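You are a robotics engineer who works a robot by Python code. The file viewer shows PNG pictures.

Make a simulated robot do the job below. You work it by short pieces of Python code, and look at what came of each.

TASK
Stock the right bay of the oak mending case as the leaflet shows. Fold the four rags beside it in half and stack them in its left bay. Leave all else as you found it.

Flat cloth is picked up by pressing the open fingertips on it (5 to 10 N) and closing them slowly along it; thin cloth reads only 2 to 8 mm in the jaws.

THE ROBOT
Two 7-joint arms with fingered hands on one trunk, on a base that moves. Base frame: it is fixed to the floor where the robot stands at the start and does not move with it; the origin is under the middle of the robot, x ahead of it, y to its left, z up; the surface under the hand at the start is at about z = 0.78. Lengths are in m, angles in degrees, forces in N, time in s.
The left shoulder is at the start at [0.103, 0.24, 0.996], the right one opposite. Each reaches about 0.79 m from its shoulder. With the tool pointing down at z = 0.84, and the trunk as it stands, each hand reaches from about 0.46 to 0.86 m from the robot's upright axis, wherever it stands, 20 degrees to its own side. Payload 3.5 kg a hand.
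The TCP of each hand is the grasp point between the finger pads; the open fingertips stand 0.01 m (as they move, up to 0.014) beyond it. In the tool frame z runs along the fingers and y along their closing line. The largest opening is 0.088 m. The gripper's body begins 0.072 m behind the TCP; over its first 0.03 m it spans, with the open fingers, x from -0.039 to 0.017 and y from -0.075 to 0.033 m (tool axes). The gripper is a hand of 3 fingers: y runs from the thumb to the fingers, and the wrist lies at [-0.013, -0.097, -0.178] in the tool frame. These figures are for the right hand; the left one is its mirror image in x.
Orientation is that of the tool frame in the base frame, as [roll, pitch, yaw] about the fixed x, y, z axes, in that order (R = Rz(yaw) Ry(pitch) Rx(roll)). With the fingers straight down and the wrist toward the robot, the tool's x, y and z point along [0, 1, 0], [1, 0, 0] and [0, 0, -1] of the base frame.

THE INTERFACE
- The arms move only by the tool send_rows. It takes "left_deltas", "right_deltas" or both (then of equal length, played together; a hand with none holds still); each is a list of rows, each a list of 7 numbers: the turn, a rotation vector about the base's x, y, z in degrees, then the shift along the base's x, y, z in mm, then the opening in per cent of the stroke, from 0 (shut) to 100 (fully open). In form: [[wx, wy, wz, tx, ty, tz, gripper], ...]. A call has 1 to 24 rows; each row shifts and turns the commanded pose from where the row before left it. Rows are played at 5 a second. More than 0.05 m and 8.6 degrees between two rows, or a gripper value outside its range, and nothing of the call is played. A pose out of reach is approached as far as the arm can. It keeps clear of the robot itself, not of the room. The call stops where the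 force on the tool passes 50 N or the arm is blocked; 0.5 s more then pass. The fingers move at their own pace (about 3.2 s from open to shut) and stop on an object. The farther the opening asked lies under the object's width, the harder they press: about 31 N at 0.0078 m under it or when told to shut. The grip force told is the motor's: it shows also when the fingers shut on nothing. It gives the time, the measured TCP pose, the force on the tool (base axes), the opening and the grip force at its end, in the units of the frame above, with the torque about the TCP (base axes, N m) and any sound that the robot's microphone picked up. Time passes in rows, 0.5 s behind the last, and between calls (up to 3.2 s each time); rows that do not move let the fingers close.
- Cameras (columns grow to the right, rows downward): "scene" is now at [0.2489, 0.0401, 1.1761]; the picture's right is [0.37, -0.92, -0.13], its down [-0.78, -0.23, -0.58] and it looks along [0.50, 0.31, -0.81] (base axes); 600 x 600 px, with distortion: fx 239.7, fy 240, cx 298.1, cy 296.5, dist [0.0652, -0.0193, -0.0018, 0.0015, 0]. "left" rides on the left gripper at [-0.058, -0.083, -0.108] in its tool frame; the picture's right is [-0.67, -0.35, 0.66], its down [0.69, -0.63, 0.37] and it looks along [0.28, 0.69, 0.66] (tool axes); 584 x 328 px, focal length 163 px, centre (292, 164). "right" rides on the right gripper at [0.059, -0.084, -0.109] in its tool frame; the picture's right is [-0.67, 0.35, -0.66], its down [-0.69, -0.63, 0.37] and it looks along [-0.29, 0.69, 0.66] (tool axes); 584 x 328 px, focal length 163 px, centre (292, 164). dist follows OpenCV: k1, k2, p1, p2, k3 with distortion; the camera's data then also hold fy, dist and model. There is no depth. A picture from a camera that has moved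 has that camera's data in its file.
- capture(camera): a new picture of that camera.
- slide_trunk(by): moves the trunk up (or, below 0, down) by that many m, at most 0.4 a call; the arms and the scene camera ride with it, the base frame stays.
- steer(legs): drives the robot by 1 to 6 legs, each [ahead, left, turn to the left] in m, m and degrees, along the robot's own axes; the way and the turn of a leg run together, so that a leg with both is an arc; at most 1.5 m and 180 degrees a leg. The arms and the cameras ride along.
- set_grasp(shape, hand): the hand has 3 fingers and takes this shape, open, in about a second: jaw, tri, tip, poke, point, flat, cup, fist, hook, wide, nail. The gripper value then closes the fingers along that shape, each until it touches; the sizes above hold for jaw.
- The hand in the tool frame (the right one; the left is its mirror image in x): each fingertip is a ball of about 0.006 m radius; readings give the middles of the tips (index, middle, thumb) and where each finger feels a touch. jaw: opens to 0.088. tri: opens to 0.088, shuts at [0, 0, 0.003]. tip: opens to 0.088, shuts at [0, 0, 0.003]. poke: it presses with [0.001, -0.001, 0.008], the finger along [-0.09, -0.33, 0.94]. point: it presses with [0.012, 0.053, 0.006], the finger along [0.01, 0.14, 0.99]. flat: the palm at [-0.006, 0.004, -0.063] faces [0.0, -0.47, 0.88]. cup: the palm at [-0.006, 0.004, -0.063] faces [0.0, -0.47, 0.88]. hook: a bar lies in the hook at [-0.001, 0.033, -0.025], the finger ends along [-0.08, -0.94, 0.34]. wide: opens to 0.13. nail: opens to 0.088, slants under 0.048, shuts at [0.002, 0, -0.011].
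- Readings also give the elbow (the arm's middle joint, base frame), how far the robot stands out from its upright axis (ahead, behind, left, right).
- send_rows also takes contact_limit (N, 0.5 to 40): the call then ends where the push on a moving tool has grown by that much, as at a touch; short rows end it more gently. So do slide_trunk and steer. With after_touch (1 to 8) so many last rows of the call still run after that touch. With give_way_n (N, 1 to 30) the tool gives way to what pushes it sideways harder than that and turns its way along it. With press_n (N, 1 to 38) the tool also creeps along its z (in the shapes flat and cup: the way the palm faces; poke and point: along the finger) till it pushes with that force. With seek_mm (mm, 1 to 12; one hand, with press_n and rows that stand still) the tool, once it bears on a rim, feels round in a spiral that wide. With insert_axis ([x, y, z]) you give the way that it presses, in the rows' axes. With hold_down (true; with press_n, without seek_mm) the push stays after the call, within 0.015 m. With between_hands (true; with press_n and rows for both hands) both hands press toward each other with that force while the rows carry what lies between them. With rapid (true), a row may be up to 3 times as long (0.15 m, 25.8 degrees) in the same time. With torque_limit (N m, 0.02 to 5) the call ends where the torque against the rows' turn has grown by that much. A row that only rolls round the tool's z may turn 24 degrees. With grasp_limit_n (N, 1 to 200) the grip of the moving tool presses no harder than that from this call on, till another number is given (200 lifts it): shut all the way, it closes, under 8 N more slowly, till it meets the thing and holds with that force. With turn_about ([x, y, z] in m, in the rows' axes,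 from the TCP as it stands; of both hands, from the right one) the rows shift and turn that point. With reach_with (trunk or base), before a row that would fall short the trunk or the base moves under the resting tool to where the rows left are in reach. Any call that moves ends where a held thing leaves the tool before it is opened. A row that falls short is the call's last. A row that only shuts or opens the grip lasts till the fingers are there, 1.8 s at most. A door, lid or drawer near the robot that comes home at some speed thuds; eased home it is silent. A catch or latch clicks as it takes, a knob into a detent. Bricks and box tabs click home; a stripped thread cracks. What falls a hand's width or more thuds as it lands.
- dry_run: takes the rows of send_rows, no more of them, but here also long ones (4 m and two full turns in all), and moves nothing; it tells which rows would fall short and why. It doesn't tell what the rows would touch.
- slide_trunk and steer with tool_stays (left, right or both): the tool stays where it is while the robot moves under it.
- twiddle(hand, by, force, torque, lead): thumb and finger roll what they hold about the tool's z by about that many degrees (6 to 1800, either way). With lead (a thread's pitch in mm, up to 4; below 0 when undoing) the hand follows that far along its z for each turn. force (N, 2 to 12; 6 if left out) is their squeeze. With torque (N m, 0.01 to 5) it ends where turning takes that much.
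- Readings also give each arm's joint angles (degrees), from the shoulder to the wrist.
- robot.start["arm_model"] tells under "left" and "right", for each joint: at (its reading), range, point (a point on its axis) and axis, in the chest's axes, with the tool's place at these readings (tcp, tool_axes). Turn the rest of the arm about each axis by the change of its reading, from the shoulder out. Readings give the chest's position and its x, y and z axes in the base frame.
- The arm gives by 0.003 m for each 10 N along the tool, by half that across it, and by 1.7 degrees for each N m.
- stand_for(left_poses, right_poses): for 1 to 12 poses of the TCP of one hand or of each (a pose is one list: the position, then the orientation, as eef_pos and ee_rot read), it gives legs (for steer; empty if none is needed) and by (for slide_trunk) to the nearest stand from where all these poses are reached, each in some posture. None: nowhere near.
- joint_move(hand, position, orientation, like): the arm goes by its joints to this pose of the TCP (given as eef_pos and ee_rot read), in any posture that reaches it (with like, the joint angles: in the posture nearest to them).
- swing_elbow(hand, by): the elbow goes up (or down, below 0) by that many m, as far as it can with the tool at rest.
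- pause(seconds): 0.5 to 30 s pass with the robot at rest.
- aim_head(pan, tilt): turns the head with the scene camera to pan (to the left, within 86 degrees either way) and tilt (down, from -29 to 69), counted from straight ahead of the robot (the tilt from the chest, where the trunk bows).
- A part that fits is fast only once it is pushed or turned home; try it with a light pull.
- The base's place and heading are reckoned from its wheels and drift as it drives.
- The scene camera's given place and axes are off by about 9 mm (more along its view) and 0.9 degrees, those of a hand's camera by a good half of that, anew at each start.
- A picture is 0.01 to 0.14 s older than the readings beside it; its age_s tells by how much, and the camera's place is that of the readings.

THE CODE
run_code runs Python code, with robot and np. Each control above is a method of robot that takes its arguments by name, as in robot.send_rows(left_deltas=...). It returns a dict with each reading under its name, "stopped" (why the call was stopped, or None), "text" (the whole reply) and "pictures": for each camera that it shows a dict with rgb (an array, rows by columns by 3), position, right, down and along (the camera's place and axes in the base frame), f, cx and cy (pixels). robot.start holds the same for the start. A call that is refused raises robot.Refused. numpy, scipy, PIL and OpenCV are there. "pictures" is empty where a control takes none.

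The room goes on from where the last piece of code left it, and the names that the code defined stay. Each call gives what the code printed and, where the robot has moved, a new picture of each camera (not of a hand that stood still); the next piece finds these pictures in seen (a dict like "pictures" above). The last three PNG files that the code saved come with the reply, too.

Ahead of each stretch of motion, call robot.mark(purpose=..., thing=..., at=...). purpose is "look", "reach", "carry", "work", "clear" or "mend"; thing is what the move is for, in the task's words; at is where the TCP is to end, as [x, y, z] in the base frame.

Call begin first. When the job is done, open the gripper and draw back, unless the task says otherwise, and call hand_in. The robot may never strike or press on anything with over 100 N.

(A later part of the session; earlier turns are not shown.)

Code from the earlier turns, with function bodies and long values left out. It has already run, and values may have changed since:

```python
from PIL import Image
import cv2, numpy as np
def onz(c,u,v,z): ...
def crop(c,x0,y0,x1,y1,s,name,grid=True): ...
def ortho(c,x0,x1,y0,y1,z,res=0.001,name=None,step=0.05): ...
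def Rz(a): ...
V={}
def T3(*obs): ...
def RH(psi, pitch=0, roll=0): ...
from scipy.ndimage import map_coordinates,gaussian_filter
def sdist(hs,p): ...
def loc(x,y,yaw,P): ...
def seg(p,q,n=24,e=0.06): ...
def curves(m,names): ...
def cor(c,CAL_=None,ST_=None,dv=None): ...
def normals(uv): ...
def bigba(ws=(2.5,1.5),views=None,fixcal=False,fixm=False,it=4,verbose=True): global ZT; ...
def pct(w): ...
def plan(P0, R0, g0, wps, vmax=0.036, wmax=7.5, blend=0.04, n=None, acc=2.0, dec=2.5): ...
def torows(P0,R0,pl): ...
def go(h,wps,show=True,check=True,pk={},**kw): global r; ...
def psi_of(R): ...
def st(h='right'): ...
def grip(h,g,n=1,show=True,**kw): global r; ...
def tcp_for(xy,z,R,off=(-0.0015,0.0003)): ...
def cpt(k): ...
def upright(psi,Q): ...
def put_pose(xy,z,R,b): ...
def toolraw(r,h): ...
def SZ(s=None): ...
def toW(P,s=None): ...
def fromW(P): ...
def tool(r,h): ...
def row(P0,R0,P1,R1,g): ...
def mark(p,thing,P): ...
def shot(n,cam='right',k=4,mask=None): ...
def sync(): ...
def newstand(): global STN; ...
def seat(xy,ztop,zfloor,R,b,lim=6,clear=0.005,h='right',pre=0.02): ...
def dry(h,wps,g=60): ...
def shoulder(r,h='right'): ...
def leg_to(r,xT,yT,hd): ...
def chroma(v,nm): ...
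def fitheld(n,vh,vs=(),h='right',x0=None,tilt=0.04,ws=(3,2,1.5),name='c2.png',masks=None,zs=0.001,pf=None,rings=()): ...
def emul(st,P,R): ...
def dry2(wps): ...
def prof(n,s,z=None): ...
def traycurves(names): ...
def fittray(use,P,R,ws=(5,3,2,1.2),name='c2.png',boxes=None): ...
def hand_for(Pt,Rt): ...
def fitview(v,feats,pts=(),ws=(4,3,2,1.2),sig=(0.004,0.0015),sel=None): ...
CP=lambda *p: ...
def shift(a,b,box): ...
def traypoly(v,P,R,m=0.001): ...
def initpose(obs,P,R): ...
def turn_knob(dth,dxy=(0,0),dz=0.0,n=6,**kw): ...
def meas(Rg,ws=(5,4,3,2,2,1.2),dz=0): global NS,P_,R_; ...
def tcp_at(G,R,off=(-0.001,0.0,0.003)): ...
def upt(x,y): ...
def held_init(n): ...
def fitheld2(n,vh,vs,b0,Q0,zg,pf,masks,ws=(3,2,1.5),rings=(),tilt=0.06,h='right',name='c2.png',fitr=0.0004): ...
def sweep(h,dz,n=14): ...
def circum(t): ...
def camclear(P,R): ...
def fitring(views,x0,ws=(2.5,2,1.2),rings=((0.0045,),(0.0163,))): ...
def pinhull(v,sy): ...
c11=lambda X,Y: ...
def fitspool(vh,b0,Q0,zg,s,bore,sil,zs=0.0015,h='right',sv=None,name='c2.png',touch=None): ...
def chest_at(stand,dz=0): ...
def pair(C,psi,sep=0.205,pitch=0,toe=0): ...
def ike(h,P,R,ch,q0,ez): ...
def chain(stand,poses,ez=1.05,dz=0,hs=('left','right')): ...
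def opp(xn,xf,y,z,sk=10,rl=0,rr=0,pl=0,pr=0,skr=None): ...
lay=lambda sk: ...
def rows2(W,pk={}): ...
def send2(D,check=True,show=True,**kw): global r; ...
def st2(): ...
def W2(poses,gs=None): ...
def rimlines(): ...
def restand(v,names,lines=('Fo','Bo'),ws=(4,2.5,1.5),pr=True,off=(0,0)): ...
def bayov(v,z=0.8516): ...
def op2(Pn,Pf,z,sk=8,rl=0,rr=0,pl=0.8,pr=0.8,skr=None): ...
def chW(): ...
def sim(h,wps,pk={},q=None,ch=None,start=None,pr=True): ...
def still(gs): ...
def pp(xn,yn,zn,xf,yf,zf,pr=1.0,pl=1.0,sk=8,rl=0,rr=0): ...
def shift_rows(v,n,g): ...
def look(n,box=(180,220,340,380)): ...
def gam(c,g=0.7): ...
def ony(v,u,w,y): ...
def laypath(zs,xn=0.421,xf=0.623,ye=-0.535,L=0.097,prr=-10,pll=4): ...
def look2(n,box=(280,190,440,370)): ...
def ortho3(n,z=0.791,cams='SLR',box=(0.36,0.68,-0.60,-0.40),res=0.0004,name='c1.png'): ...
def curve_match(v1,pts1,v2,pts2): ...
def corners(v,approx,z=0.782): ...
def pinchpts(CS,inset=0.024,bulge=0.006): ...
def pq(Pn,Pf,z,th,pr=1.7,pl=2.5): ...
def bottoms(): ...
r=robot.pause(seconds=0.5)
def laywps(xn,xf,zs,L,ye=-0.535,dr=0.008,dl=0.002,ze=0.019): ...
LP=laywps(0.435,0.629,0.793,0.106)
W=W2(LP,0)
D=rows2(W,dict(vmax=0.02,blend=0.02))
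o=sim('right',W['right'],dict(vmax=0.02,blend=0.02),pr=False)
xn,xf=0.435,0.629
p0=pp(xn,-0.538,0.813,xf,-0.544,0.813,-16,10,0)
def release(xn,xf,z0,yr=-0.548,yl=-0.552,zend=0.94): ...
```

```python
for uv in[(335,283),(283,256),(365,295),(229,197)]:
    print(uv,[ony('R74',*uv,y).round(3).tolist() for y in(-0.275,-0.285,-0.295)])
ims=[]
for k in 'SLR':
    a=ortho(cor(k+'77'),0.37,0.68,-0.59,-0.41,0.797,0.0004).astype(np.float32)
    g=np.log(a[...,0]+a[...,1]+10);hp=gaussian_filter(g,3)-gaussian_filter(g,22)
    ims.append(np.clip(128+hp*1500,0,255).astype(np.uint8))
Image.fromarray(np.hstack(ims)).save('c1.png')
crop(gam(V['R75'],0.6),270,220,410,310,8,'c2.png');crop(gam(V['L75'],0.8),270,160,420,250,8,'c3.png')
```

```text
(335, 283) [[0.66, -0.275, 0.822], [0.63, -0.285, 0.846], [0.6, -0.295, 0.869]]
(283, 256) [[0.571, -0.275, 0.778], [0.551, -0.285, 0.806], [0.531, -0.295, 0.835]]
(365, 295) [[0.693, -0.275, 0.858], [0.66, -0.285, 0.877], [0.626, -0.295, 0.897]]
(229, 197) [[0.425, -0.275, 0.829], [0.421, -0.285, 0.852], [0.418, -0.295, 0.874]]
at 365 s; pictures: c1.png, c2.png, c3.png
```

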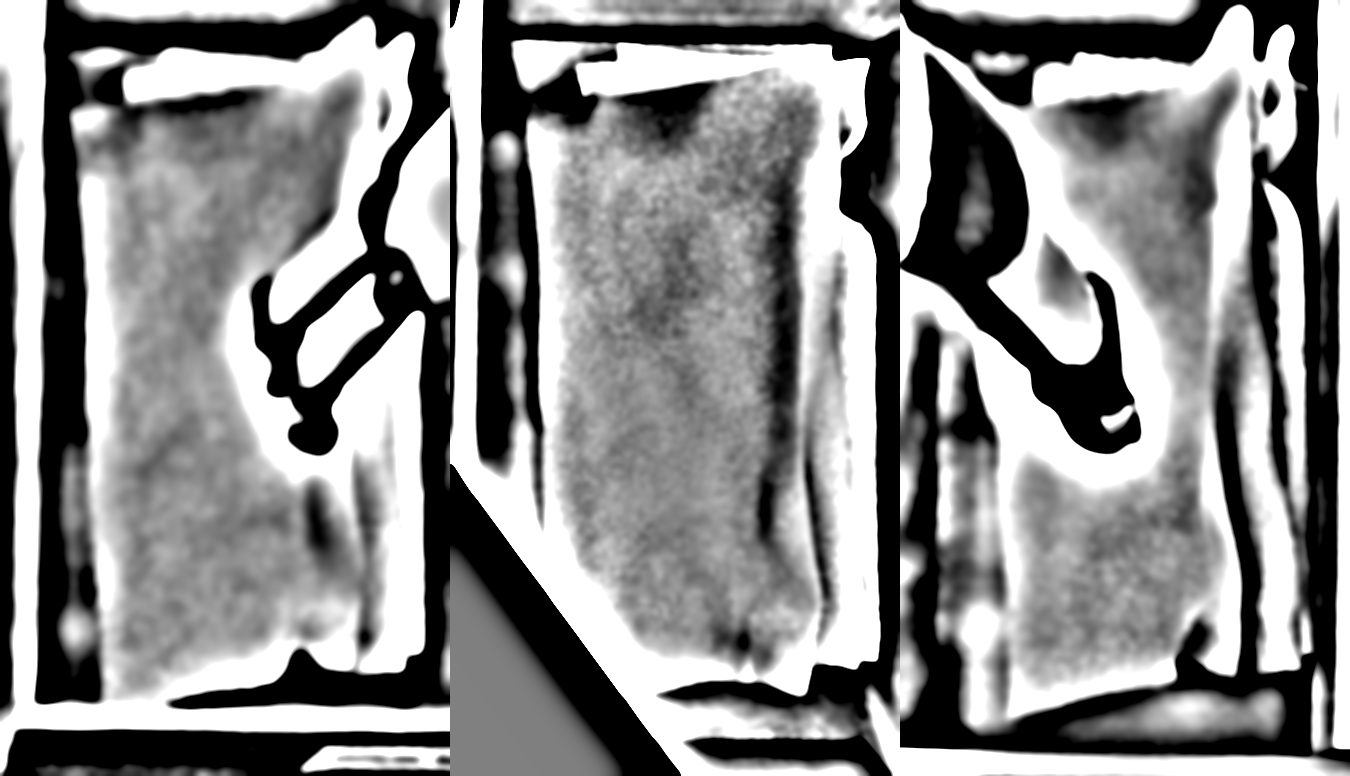

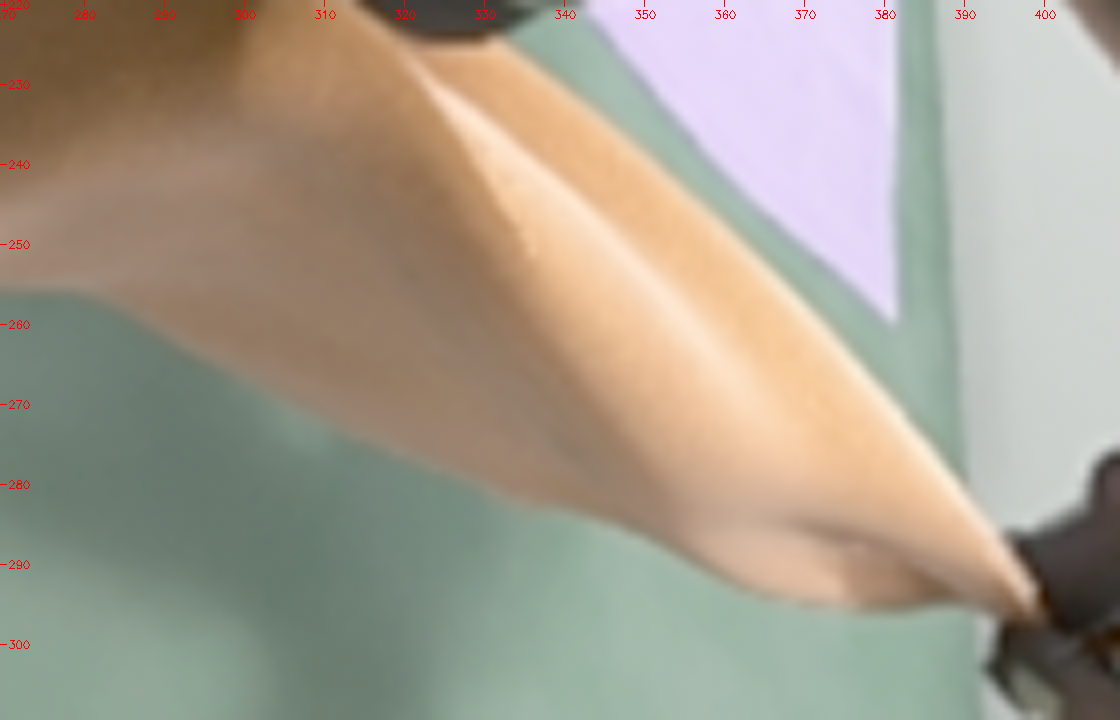

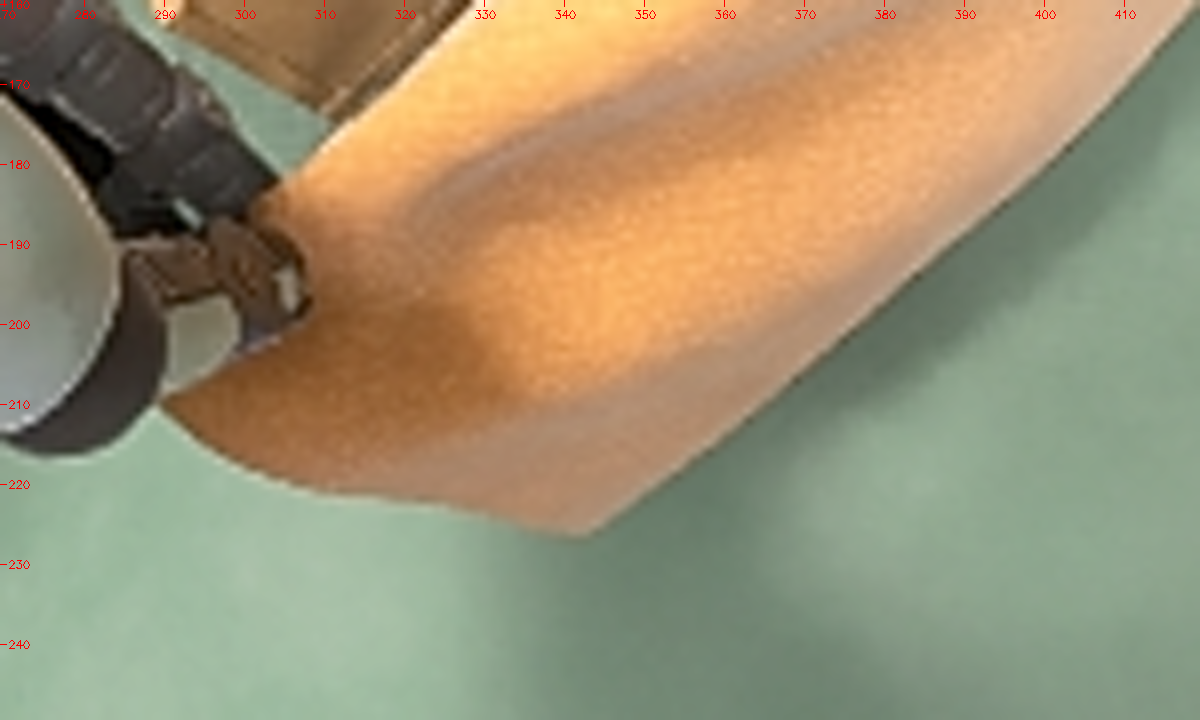

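```python
mark('reach','red rag',[0.488,-0.073,0.793])
Rl=RH(-90,-4)
wps=[(np.array([0.58,-0.36,0.93]),RH(-90,1),50),(np.array([0.49,-0.085,0.86]),Rl,50),(np.array([0.488,-0.073,0.795]),Rl,50)]
o=sim('left',wps,dict(vmax=0.038,blend=0.05),pr=False);print(o[-1][2][3],o[-1][1].round())
go('left',wps,pk=dict(vmax=0.038,blend=0.05))
P0,R0=tool(r,'left')
pl=plan(P0,R0,50,[(P0+[0.002,-0.268,0],Rl,50)],vmax=0.021,acc=3,dec=3)
rows=[[0,0,0,0,0,0,50.]]*3+torows(P0,R0,pl);print(len(rows))
d=robot.dry_run(left_deltas=rows)['text'].split('\n')[0];print(d);assert 'every row' in d
mark('carry','red rag',P0+[0.002,-0.268,0])
r=robot.send_rows(left_deltas=rows,press_n=5.5);st2()
shot('S78','scene');shot('L78','left');shot('R78','right')
ortho3(78,0.782,'SLR',(0.34,0.68,-0.42,-0.10),0.0006)
```

```text
[0.2361 0.1232 0.9842] [  2.  61.  -0. 107. 117. -92. -38.]
left t 369.8 stop None P [ 0.4883 -0.0732  0.7954] psi -90.2 z [ 0.     0.07  -0.998] F [-1.4 -0.6  1.3] Tq [ 0.04 -0.18  0.31] w 0.0428 gf 0.0 
   q [2.0, 62.5, -1.5, 108.4, 116.9, -89.4, -38.1] elb [0.238 0.133 0.992] trunk [-0.216, 0.238] base [  0.0616  -0.3484 -12.    ]
  >> left joints allow a turn about the tool's z of: [210.0, -180.0]
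19
every row is in reach
l P [ 0.4901 -0.3407  0.7925] psi -90.2 z [ 0.002  0.068 -0.998] F [1.  2.3 7.4] w 0.0462 gf 0.0 q [ 35.  39. -36. 111.  88. -88.   0.] elb [ 0.359 -0.011  0.927]
r P [ 0.435  -0.5189  0.9398] psi 90.1 z [ 0.    -0.11  -0.994] F [0.  0.6 0. ] w 0.0431 gf 0.0 q [ 71.  56. -55. 116. 123. -84.  -8.] elb [ 0.278 -0.828  1.096]
t 374.1 stop None trunk [-0.216, 0.238] base [  0.0616  -0.3484 -12.    ]
  >> left joints allow a turn about the tool's z of: [170.0, -110.0]
at 374 s; pictures: scene, left, c1.png
```

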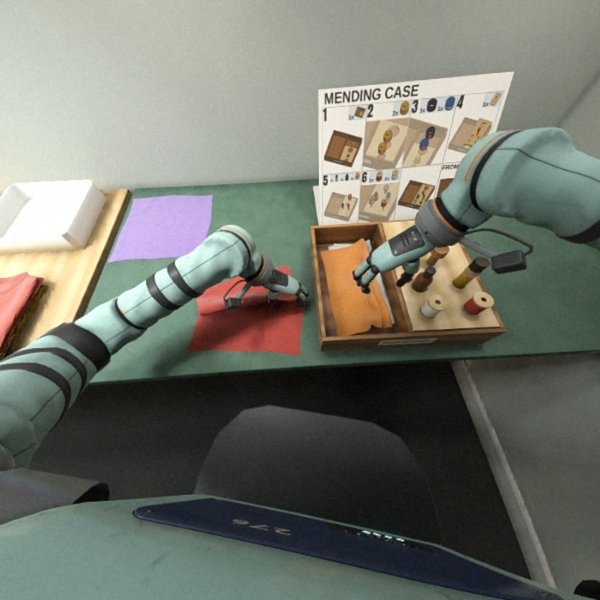

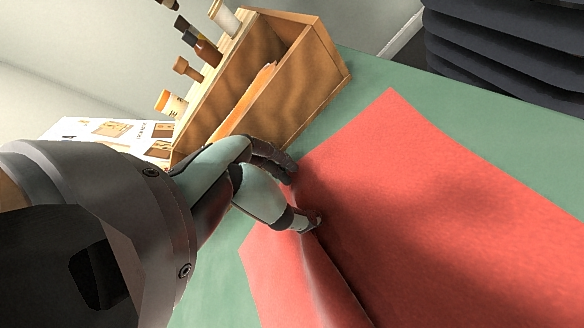

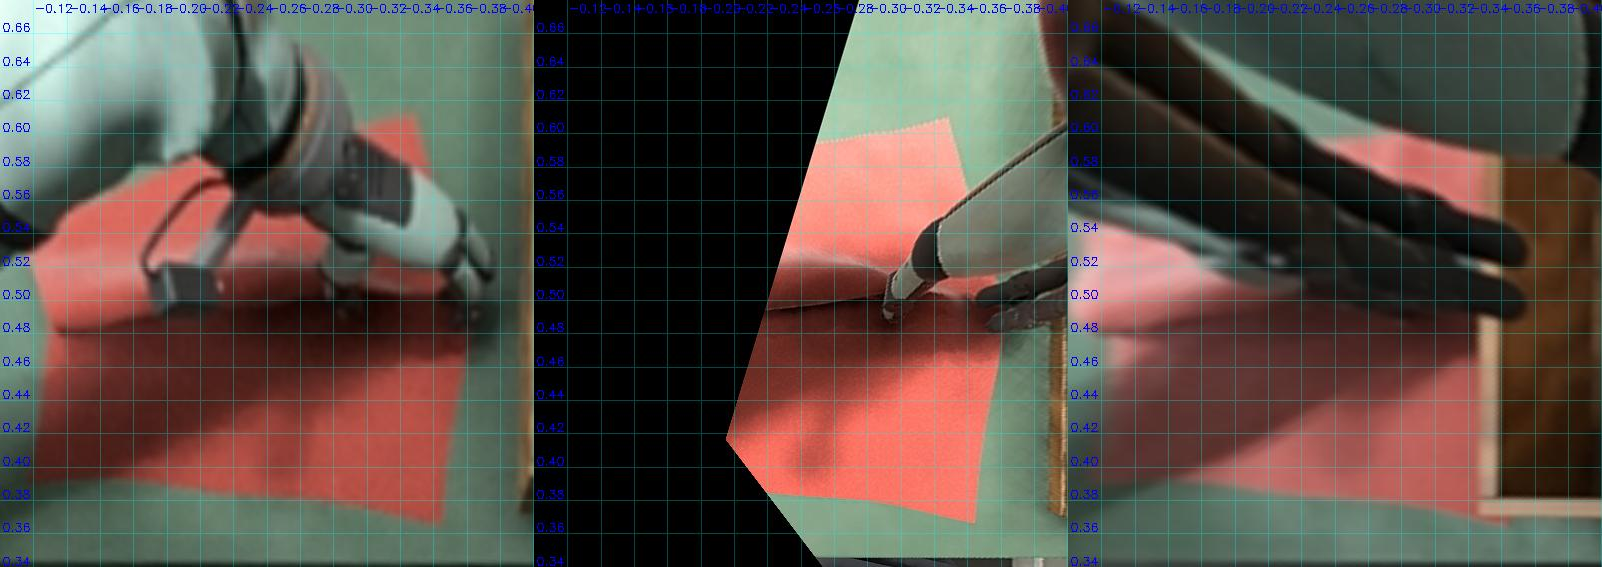

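```python
c=cor('S78');print([onz(c,*uv,0.782).round(3) for uv in[(190,351),(299,356),(288,265),(196,300),(205,291)]])
mark('mend','red rag',[0.55,-0.18,0.791])
P0,_=tool(r,'left')
go('left',[(P0+[0.005,0.01,0.04],RH(-88,-1),70),(np.array([0.548,-0.185,0.835]),RH(-79,1.5),100)],pk=dict(vmax=0.024,blend=0.025))
shot('S79','scene');shot('L79','left');shot('R79','right')
ortho3(79,0.782,'SLR',(0.34,0.68,-0.40,-0.06),0.0006)
```

```text
[array([ 0.393, -0.124,  0.782]), array([ 0.364, -0.364,  0.782]), array([ 0.61 , -0.35 ,  0.782]), array([ 0.521, -0.118,  0.782]), array([ 0.546, -0.137,  0.782])]
left t 376.9 stop None P [ 0.5488 -0.1843  0.8323] psi -79.1 z [ 0.006 -0.022 -1.   ] F [-1.2 -2.1  1.1] Tq [ 0.15 -0.14  0.13] w 0.08 gf 0.0 
   q [21.1, 56.3, -12.9, 108.7, 106.4, -83.3, -15.8] elb [0.31  0.088 0.972] trunk [-0.217, 0.238] base [  0.0616  -0.3484 -12.    ]
  >> left joints allow a turn about the tool's z of: [230.0, -150.0]
at 379 s; pictures: scene, left, c1.png
```

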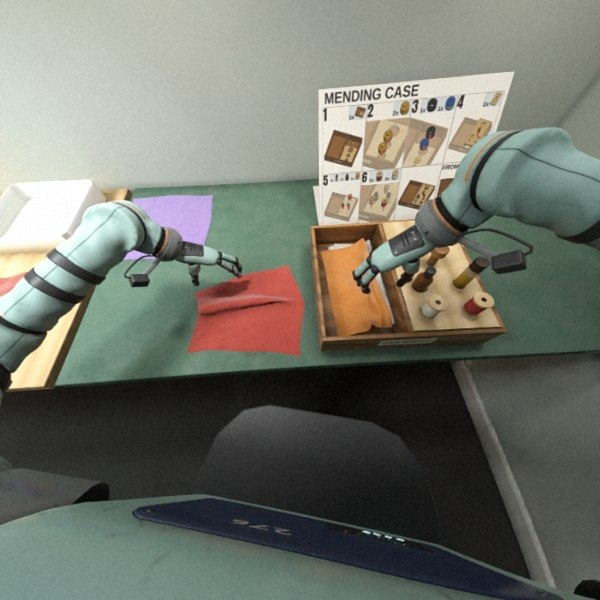

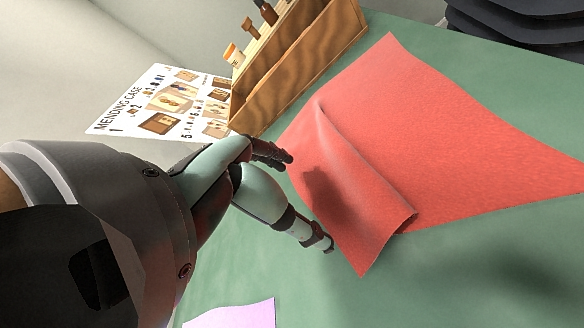

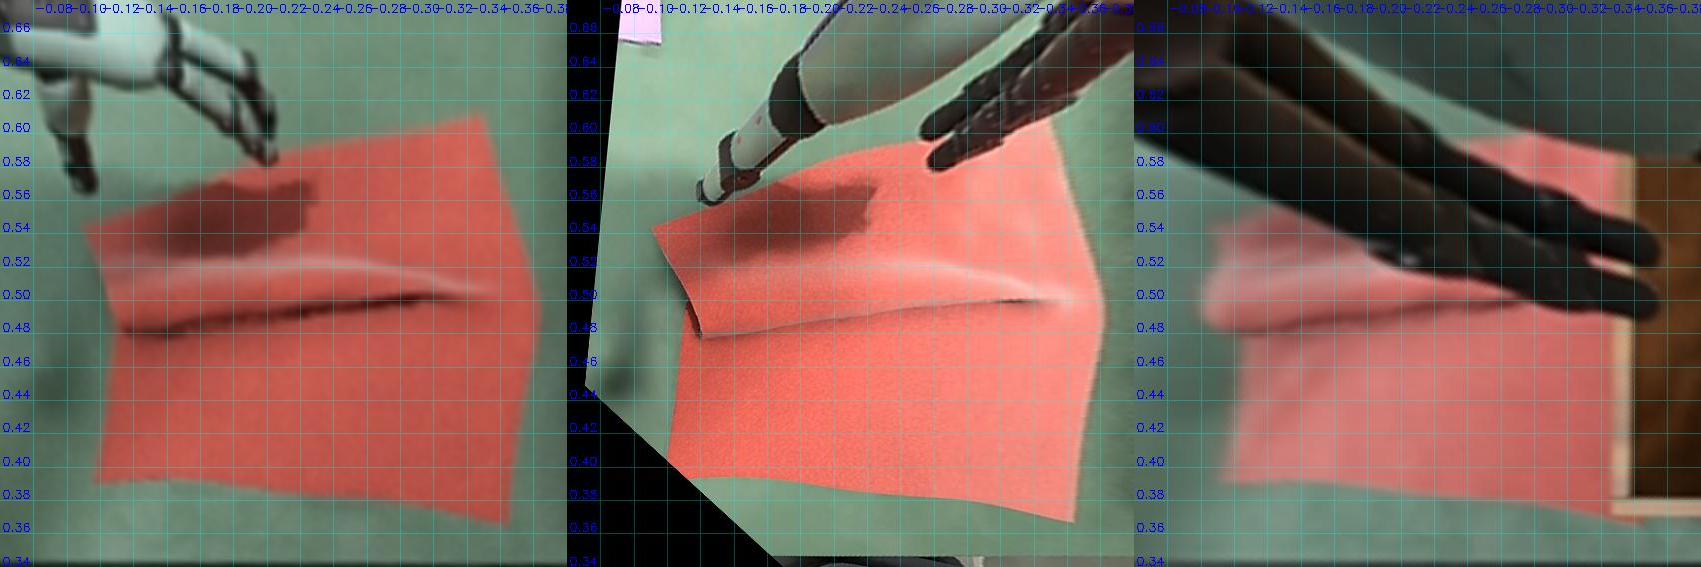

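```python
Ps=np.array([0.5545,-0.1885,0.7925])
go('left',[(Ps,RH(-75.5,1.5),100)],pk=dict(vmax=0.016),show=False)
P0,R0=tool(r,'left');Cc=np.array([0.505,-0.385,P0[2]])
wps=[(Cc+Rz(-a)@(P0-Cc)+[0.004*a/21.4,0,0],Rz(-a)@R0,100) for a in(7,14,21.4)]
rows=[[0,0,0,0,0,0,100.]]*4+torows(P0,R0,plan(P0,R0,100,wps,vmax=0.011,wmax=3.5,blend=0.01));print(len(rows),wps[-1][0])
r=robot.send_rows(left_deltas=rows,press_n=6.5);st2()
shot('S80','scene');shot('L80','left');shot('R80','right')
ortho3(80,0.782,'SLR',(0.34,0.68,-0.42,-0.08),0.0006)
```

```text
14 [ 0.6263 -0.2202  0.7919]
l P [ 0.6254 -0.2203  0.7891] psi -97.2 z [-0.006 -0.031 -1.   ] F [-4.3  1.3  6.4] w 0.0794 gf 0.1 q [ 41.  44. -23.  75. 115. -95. -41.] elb [0.388 0.002 0.964]
r P [ 0.4348 -0.5189  0.9398] psi 90.1 z [ 0.    -0.11  -0.994] F [1.1 1.2 0.5] w 0.0431 gf 0.0 q [ 71.  56. -55. 116. 123. -84.  -8.] elb [ 0.278 -0.828  1.096]
t 385.3 stop None trunk [-0.217, 0.238] base [  0.0616  -0.3484 -12.    ]
  >> left_touch: [-, -, [0.0, -0.0497, 0.0082]]
  >> left joints allow a turn about the tool's z of: [190.0, -210.0]
at 387 s; pictures: scene, left, c1.png
```

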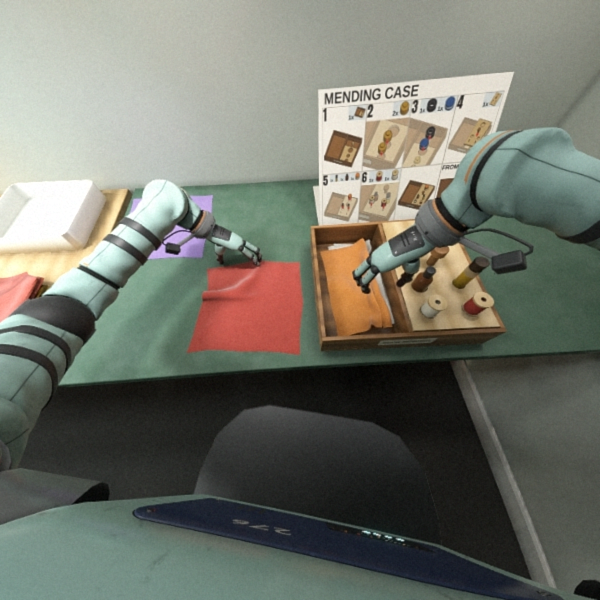

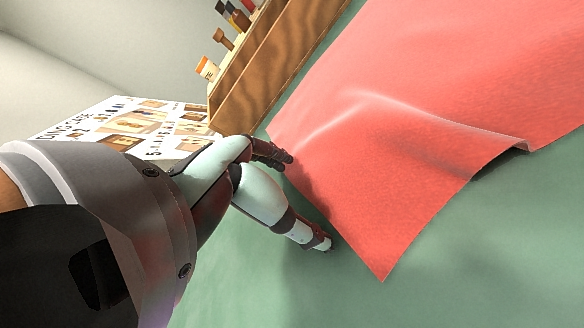

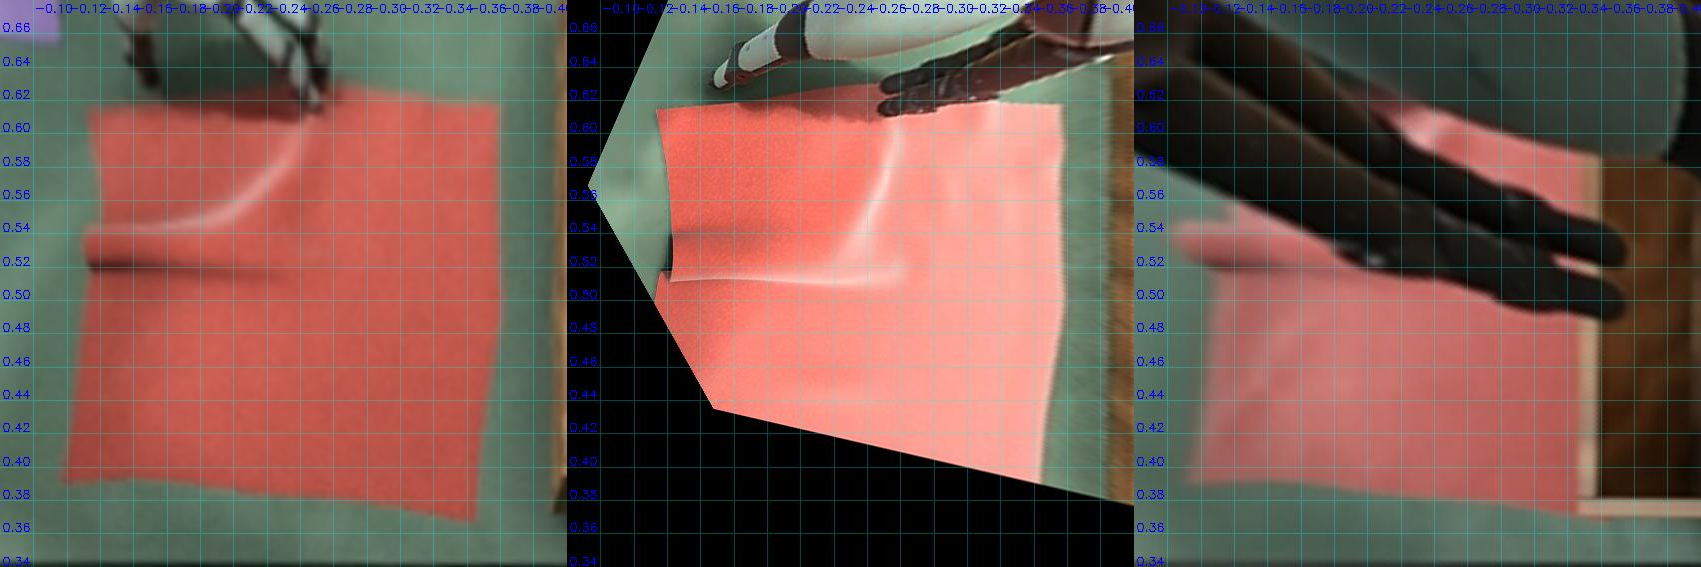

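```python
A={'left':(np.array([0.602,-0.258,0.792]),RH(-91,1.8)),'right':(np.array([0.409,-0.2425,0.792]),RH(85,1.1))}
mark('reach','red rag',A['right'][0])
Pl,Rl=tool(r,'left')
W={'left':[(Pl+[0,0,0.025],RH(-96,1.8),100),(A['left'][0]+[0,0,0.022],A['left'][1],100),(A['left'][0],A['left'][1],100)],
   'right':[(np.array([0.42,-0.42,0.93]),RH(88,-3),75),(A['right'][0]+[0,-0.012,0.075],A['right'][1],100),(A['right'][0],A['right'][1],100)]}
D={};D.update(rows2({'right':W['right']},dict(vmax=0.032,blend=0.04)));n=len(D['right_deltas']);D.update(rows2({'left':W['left']},dict(n=n,vmax=0.02,blend=0.015)));print(n)
o=sim('right',W['right'],dict(vmax=0.032,blend=0.04),pr=False);print(o[-1][2][3])
send2(D,show=False)
mark('work','red rag',A['right'][0])
send2(still([100]*7),check=False,press_n=9)
bottoms();look(81,(180,220,340,380))
```

```text
13
[ 0.333  -0.6195  0.9715]
l P [ 0.6024 -0.2577  0.7888] psi -90.6 z [-0.002 -0.028 -1.   ] F [0.  1.9 8.8] w 0.079 gf 0.0 q [ 38.  43. -25.  86. 106. -87. -30.] elb [0.376 0.003 0.952]
r P [ 0.409  -0.2433  0.7891] psi 85.1 z [-0.     0.019 -1.   ] F [ 2.4 -0.7 10.2] w 0.0843 gf 0.0 q [ 65.  10. -74.  92.  77. -63.  10.] elb [ 0.334 -0.621  0.973]
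t 393.1 stop None trunk [-0.217, 0.238] base [  0.0616  -0.3483 -12.    ]
  >> left joints allow a turn about the tool's z of: [200.0, -110.0]
  >> right joints allow a turn about the tool's z of: [80.0, -80.0]
left tips [[-0.0049, 0.0487, 0.0026], [0.0097, 0.0498, 0.0029], [0.0003, -0.0518, 0.0011]] bottoms [0.7816 0.7813 0.7803] y [-0.306 -0.308 -0.206]
right tips [[0.0062, 0.0503, 0.0022], [-0.0087, 0.0502, 0.0031], [-0.0007, -0.0503, 0.0006]] bottoms [0.7819 0.7809 0.7815] y [-0.193 -0.194 -0.293]
at 394 s; pictures: scene, right, left, c1.png, c2.png, c3.png
```

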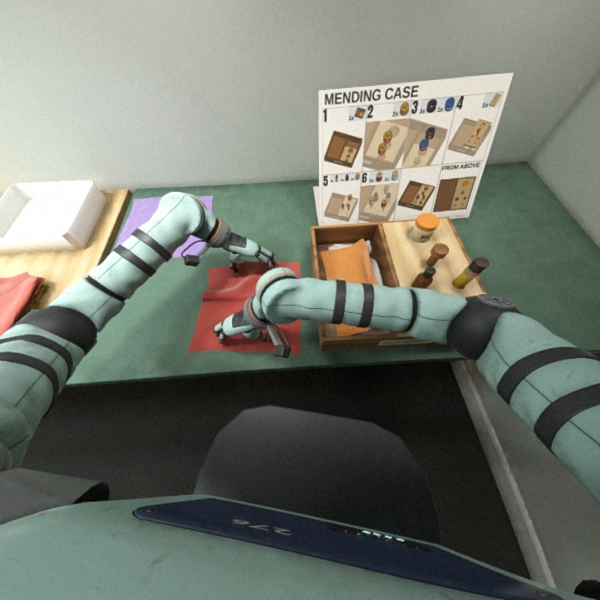

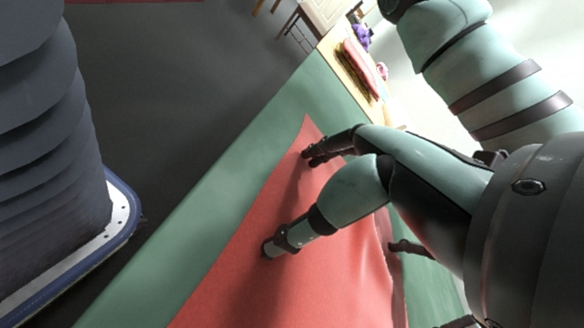

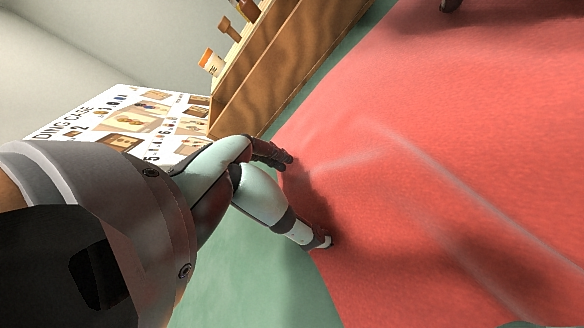

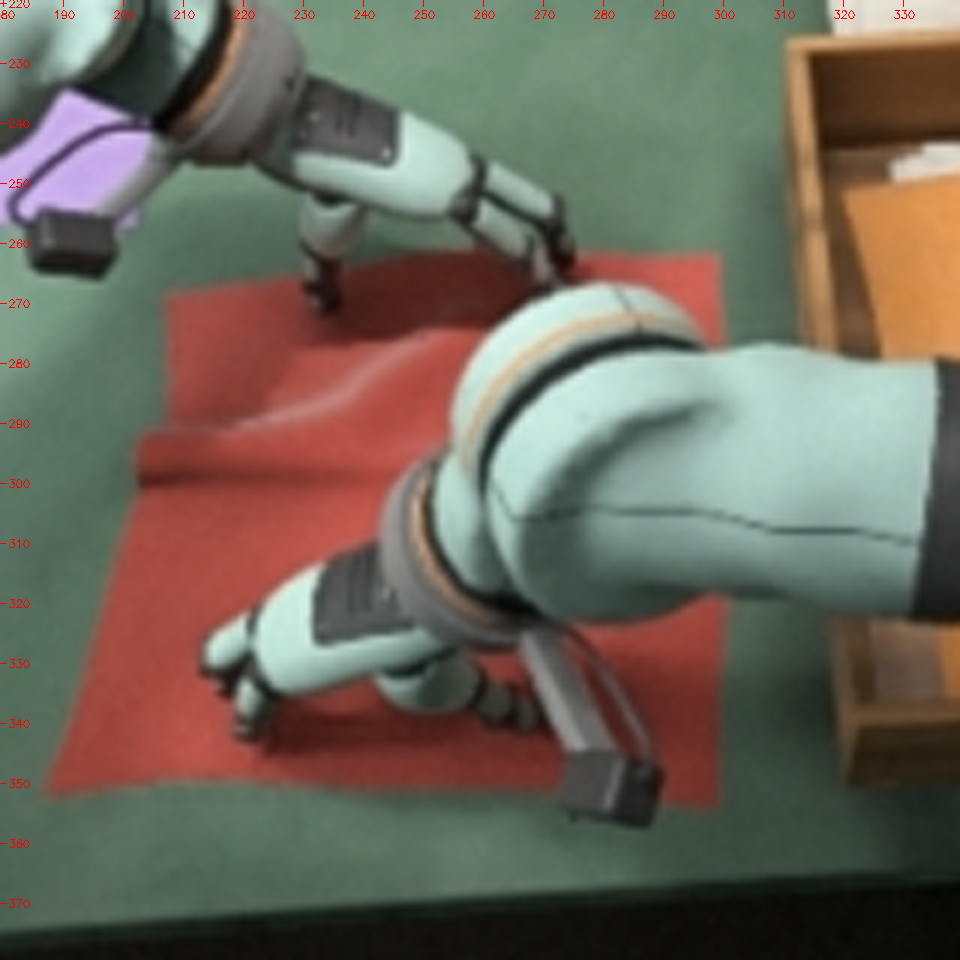

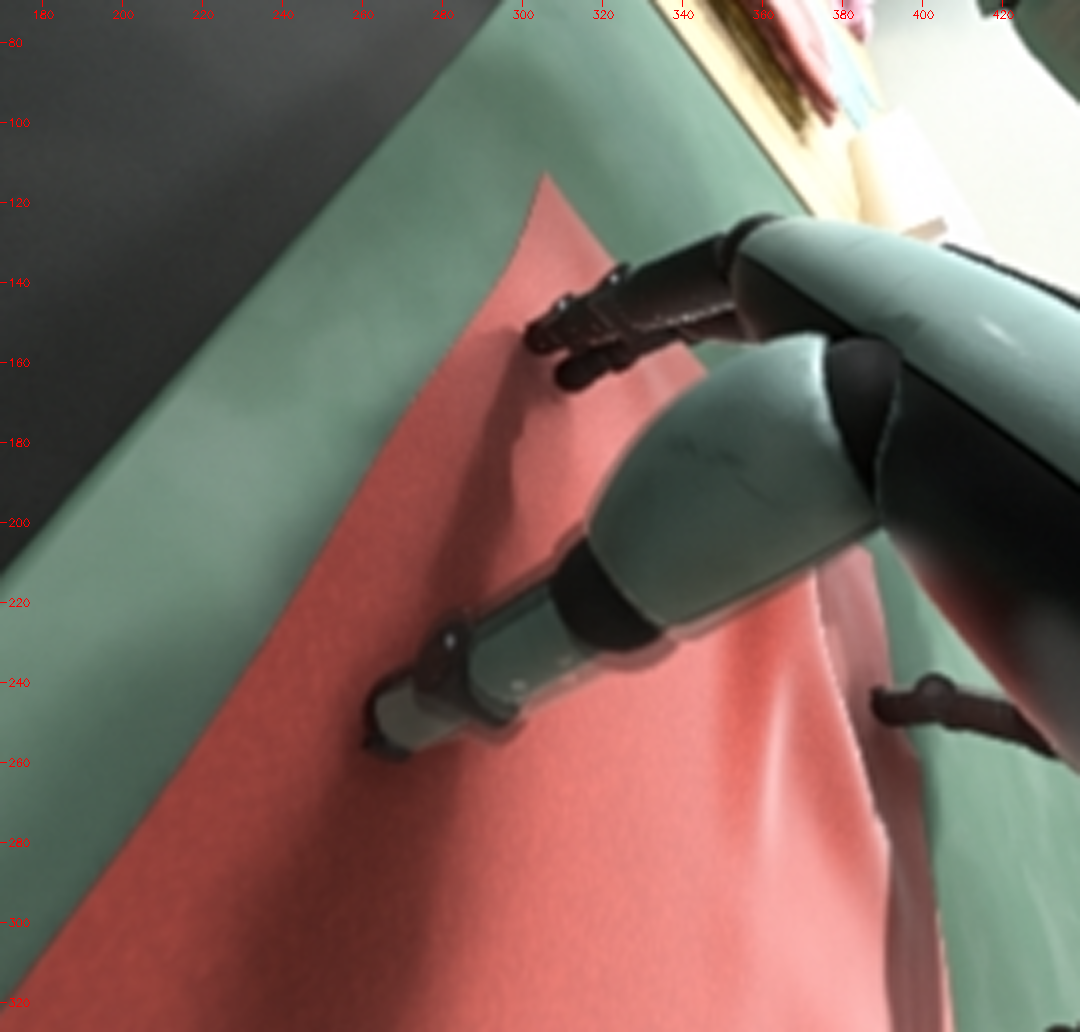

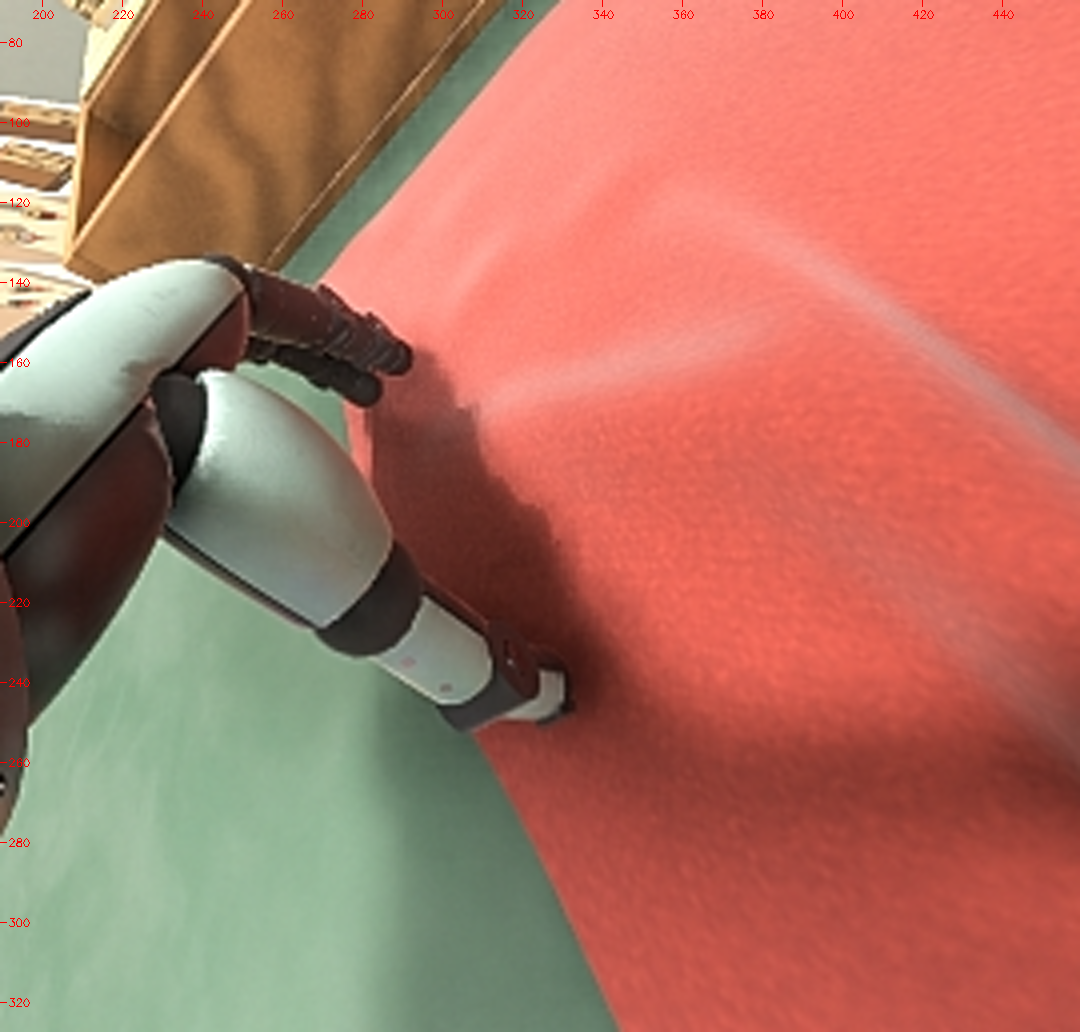

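```python
send2(still([0,0,0]),check=False,grasp_limit_n=18)
bottoms();look(82,(180,220,340,380));ortho3(82,0.782,'SLR',(0.34,0.68,-0.42,-0.08),0.0006)
crop(gam(V['R82'],0.6),245,130,430,328,6,'c2.png')
```

```text
l P [ 0.6028 -0.2571  0.789 ] psi -90.6 z [-0.002 -0.017 -1.   ] F [-2.7  1.5  9.9] w 0.0192 gf 17.9 q [ 38.  43. -25.  86. 106. -87. -29.] elb [0.377 0.002 0.953]
r P [ 0.4092 -0.2424  0.7901] psi 85.1 z [-0.003  0.021 -1.   ] F [ 2.9  1.6 10.2] w 0.0053 gf 18.3 q [ 65.  10. -73.  92.  78. -63.  10.] elb [ 0.334 -0.621  0.974]
t 400.2 stop None trunk [-0.217, 0.238] base [  0.0616  -0.3483 -12.    ]
  >> left joints allow a turn about the tool's z of: [200.0, -110.0]
  >> right joints allow a turn about the tool's z of: [80.0, -80.0]
left tips [[-0.005, -0.0018, -0.0012], [0.0091, 0.0124, 0.0013], [-0.0007, -0.0141, 0.0005]] bottoms [0.7842 0.7819 0.7823] y [-0.255 -0.27  -0.243]
right tips [[0.0051, -0.0012, 0.0024], [-0.0091, 0.0041, 0.0012], [-0.001, -0.0112, 0.001]] bottoms [0.7817 0.7829 0.7829] y [-0.243 -0.239 -0.254]
at 401 s; pictures: scene, right, left, c3.png, c1.png, c2.png
```

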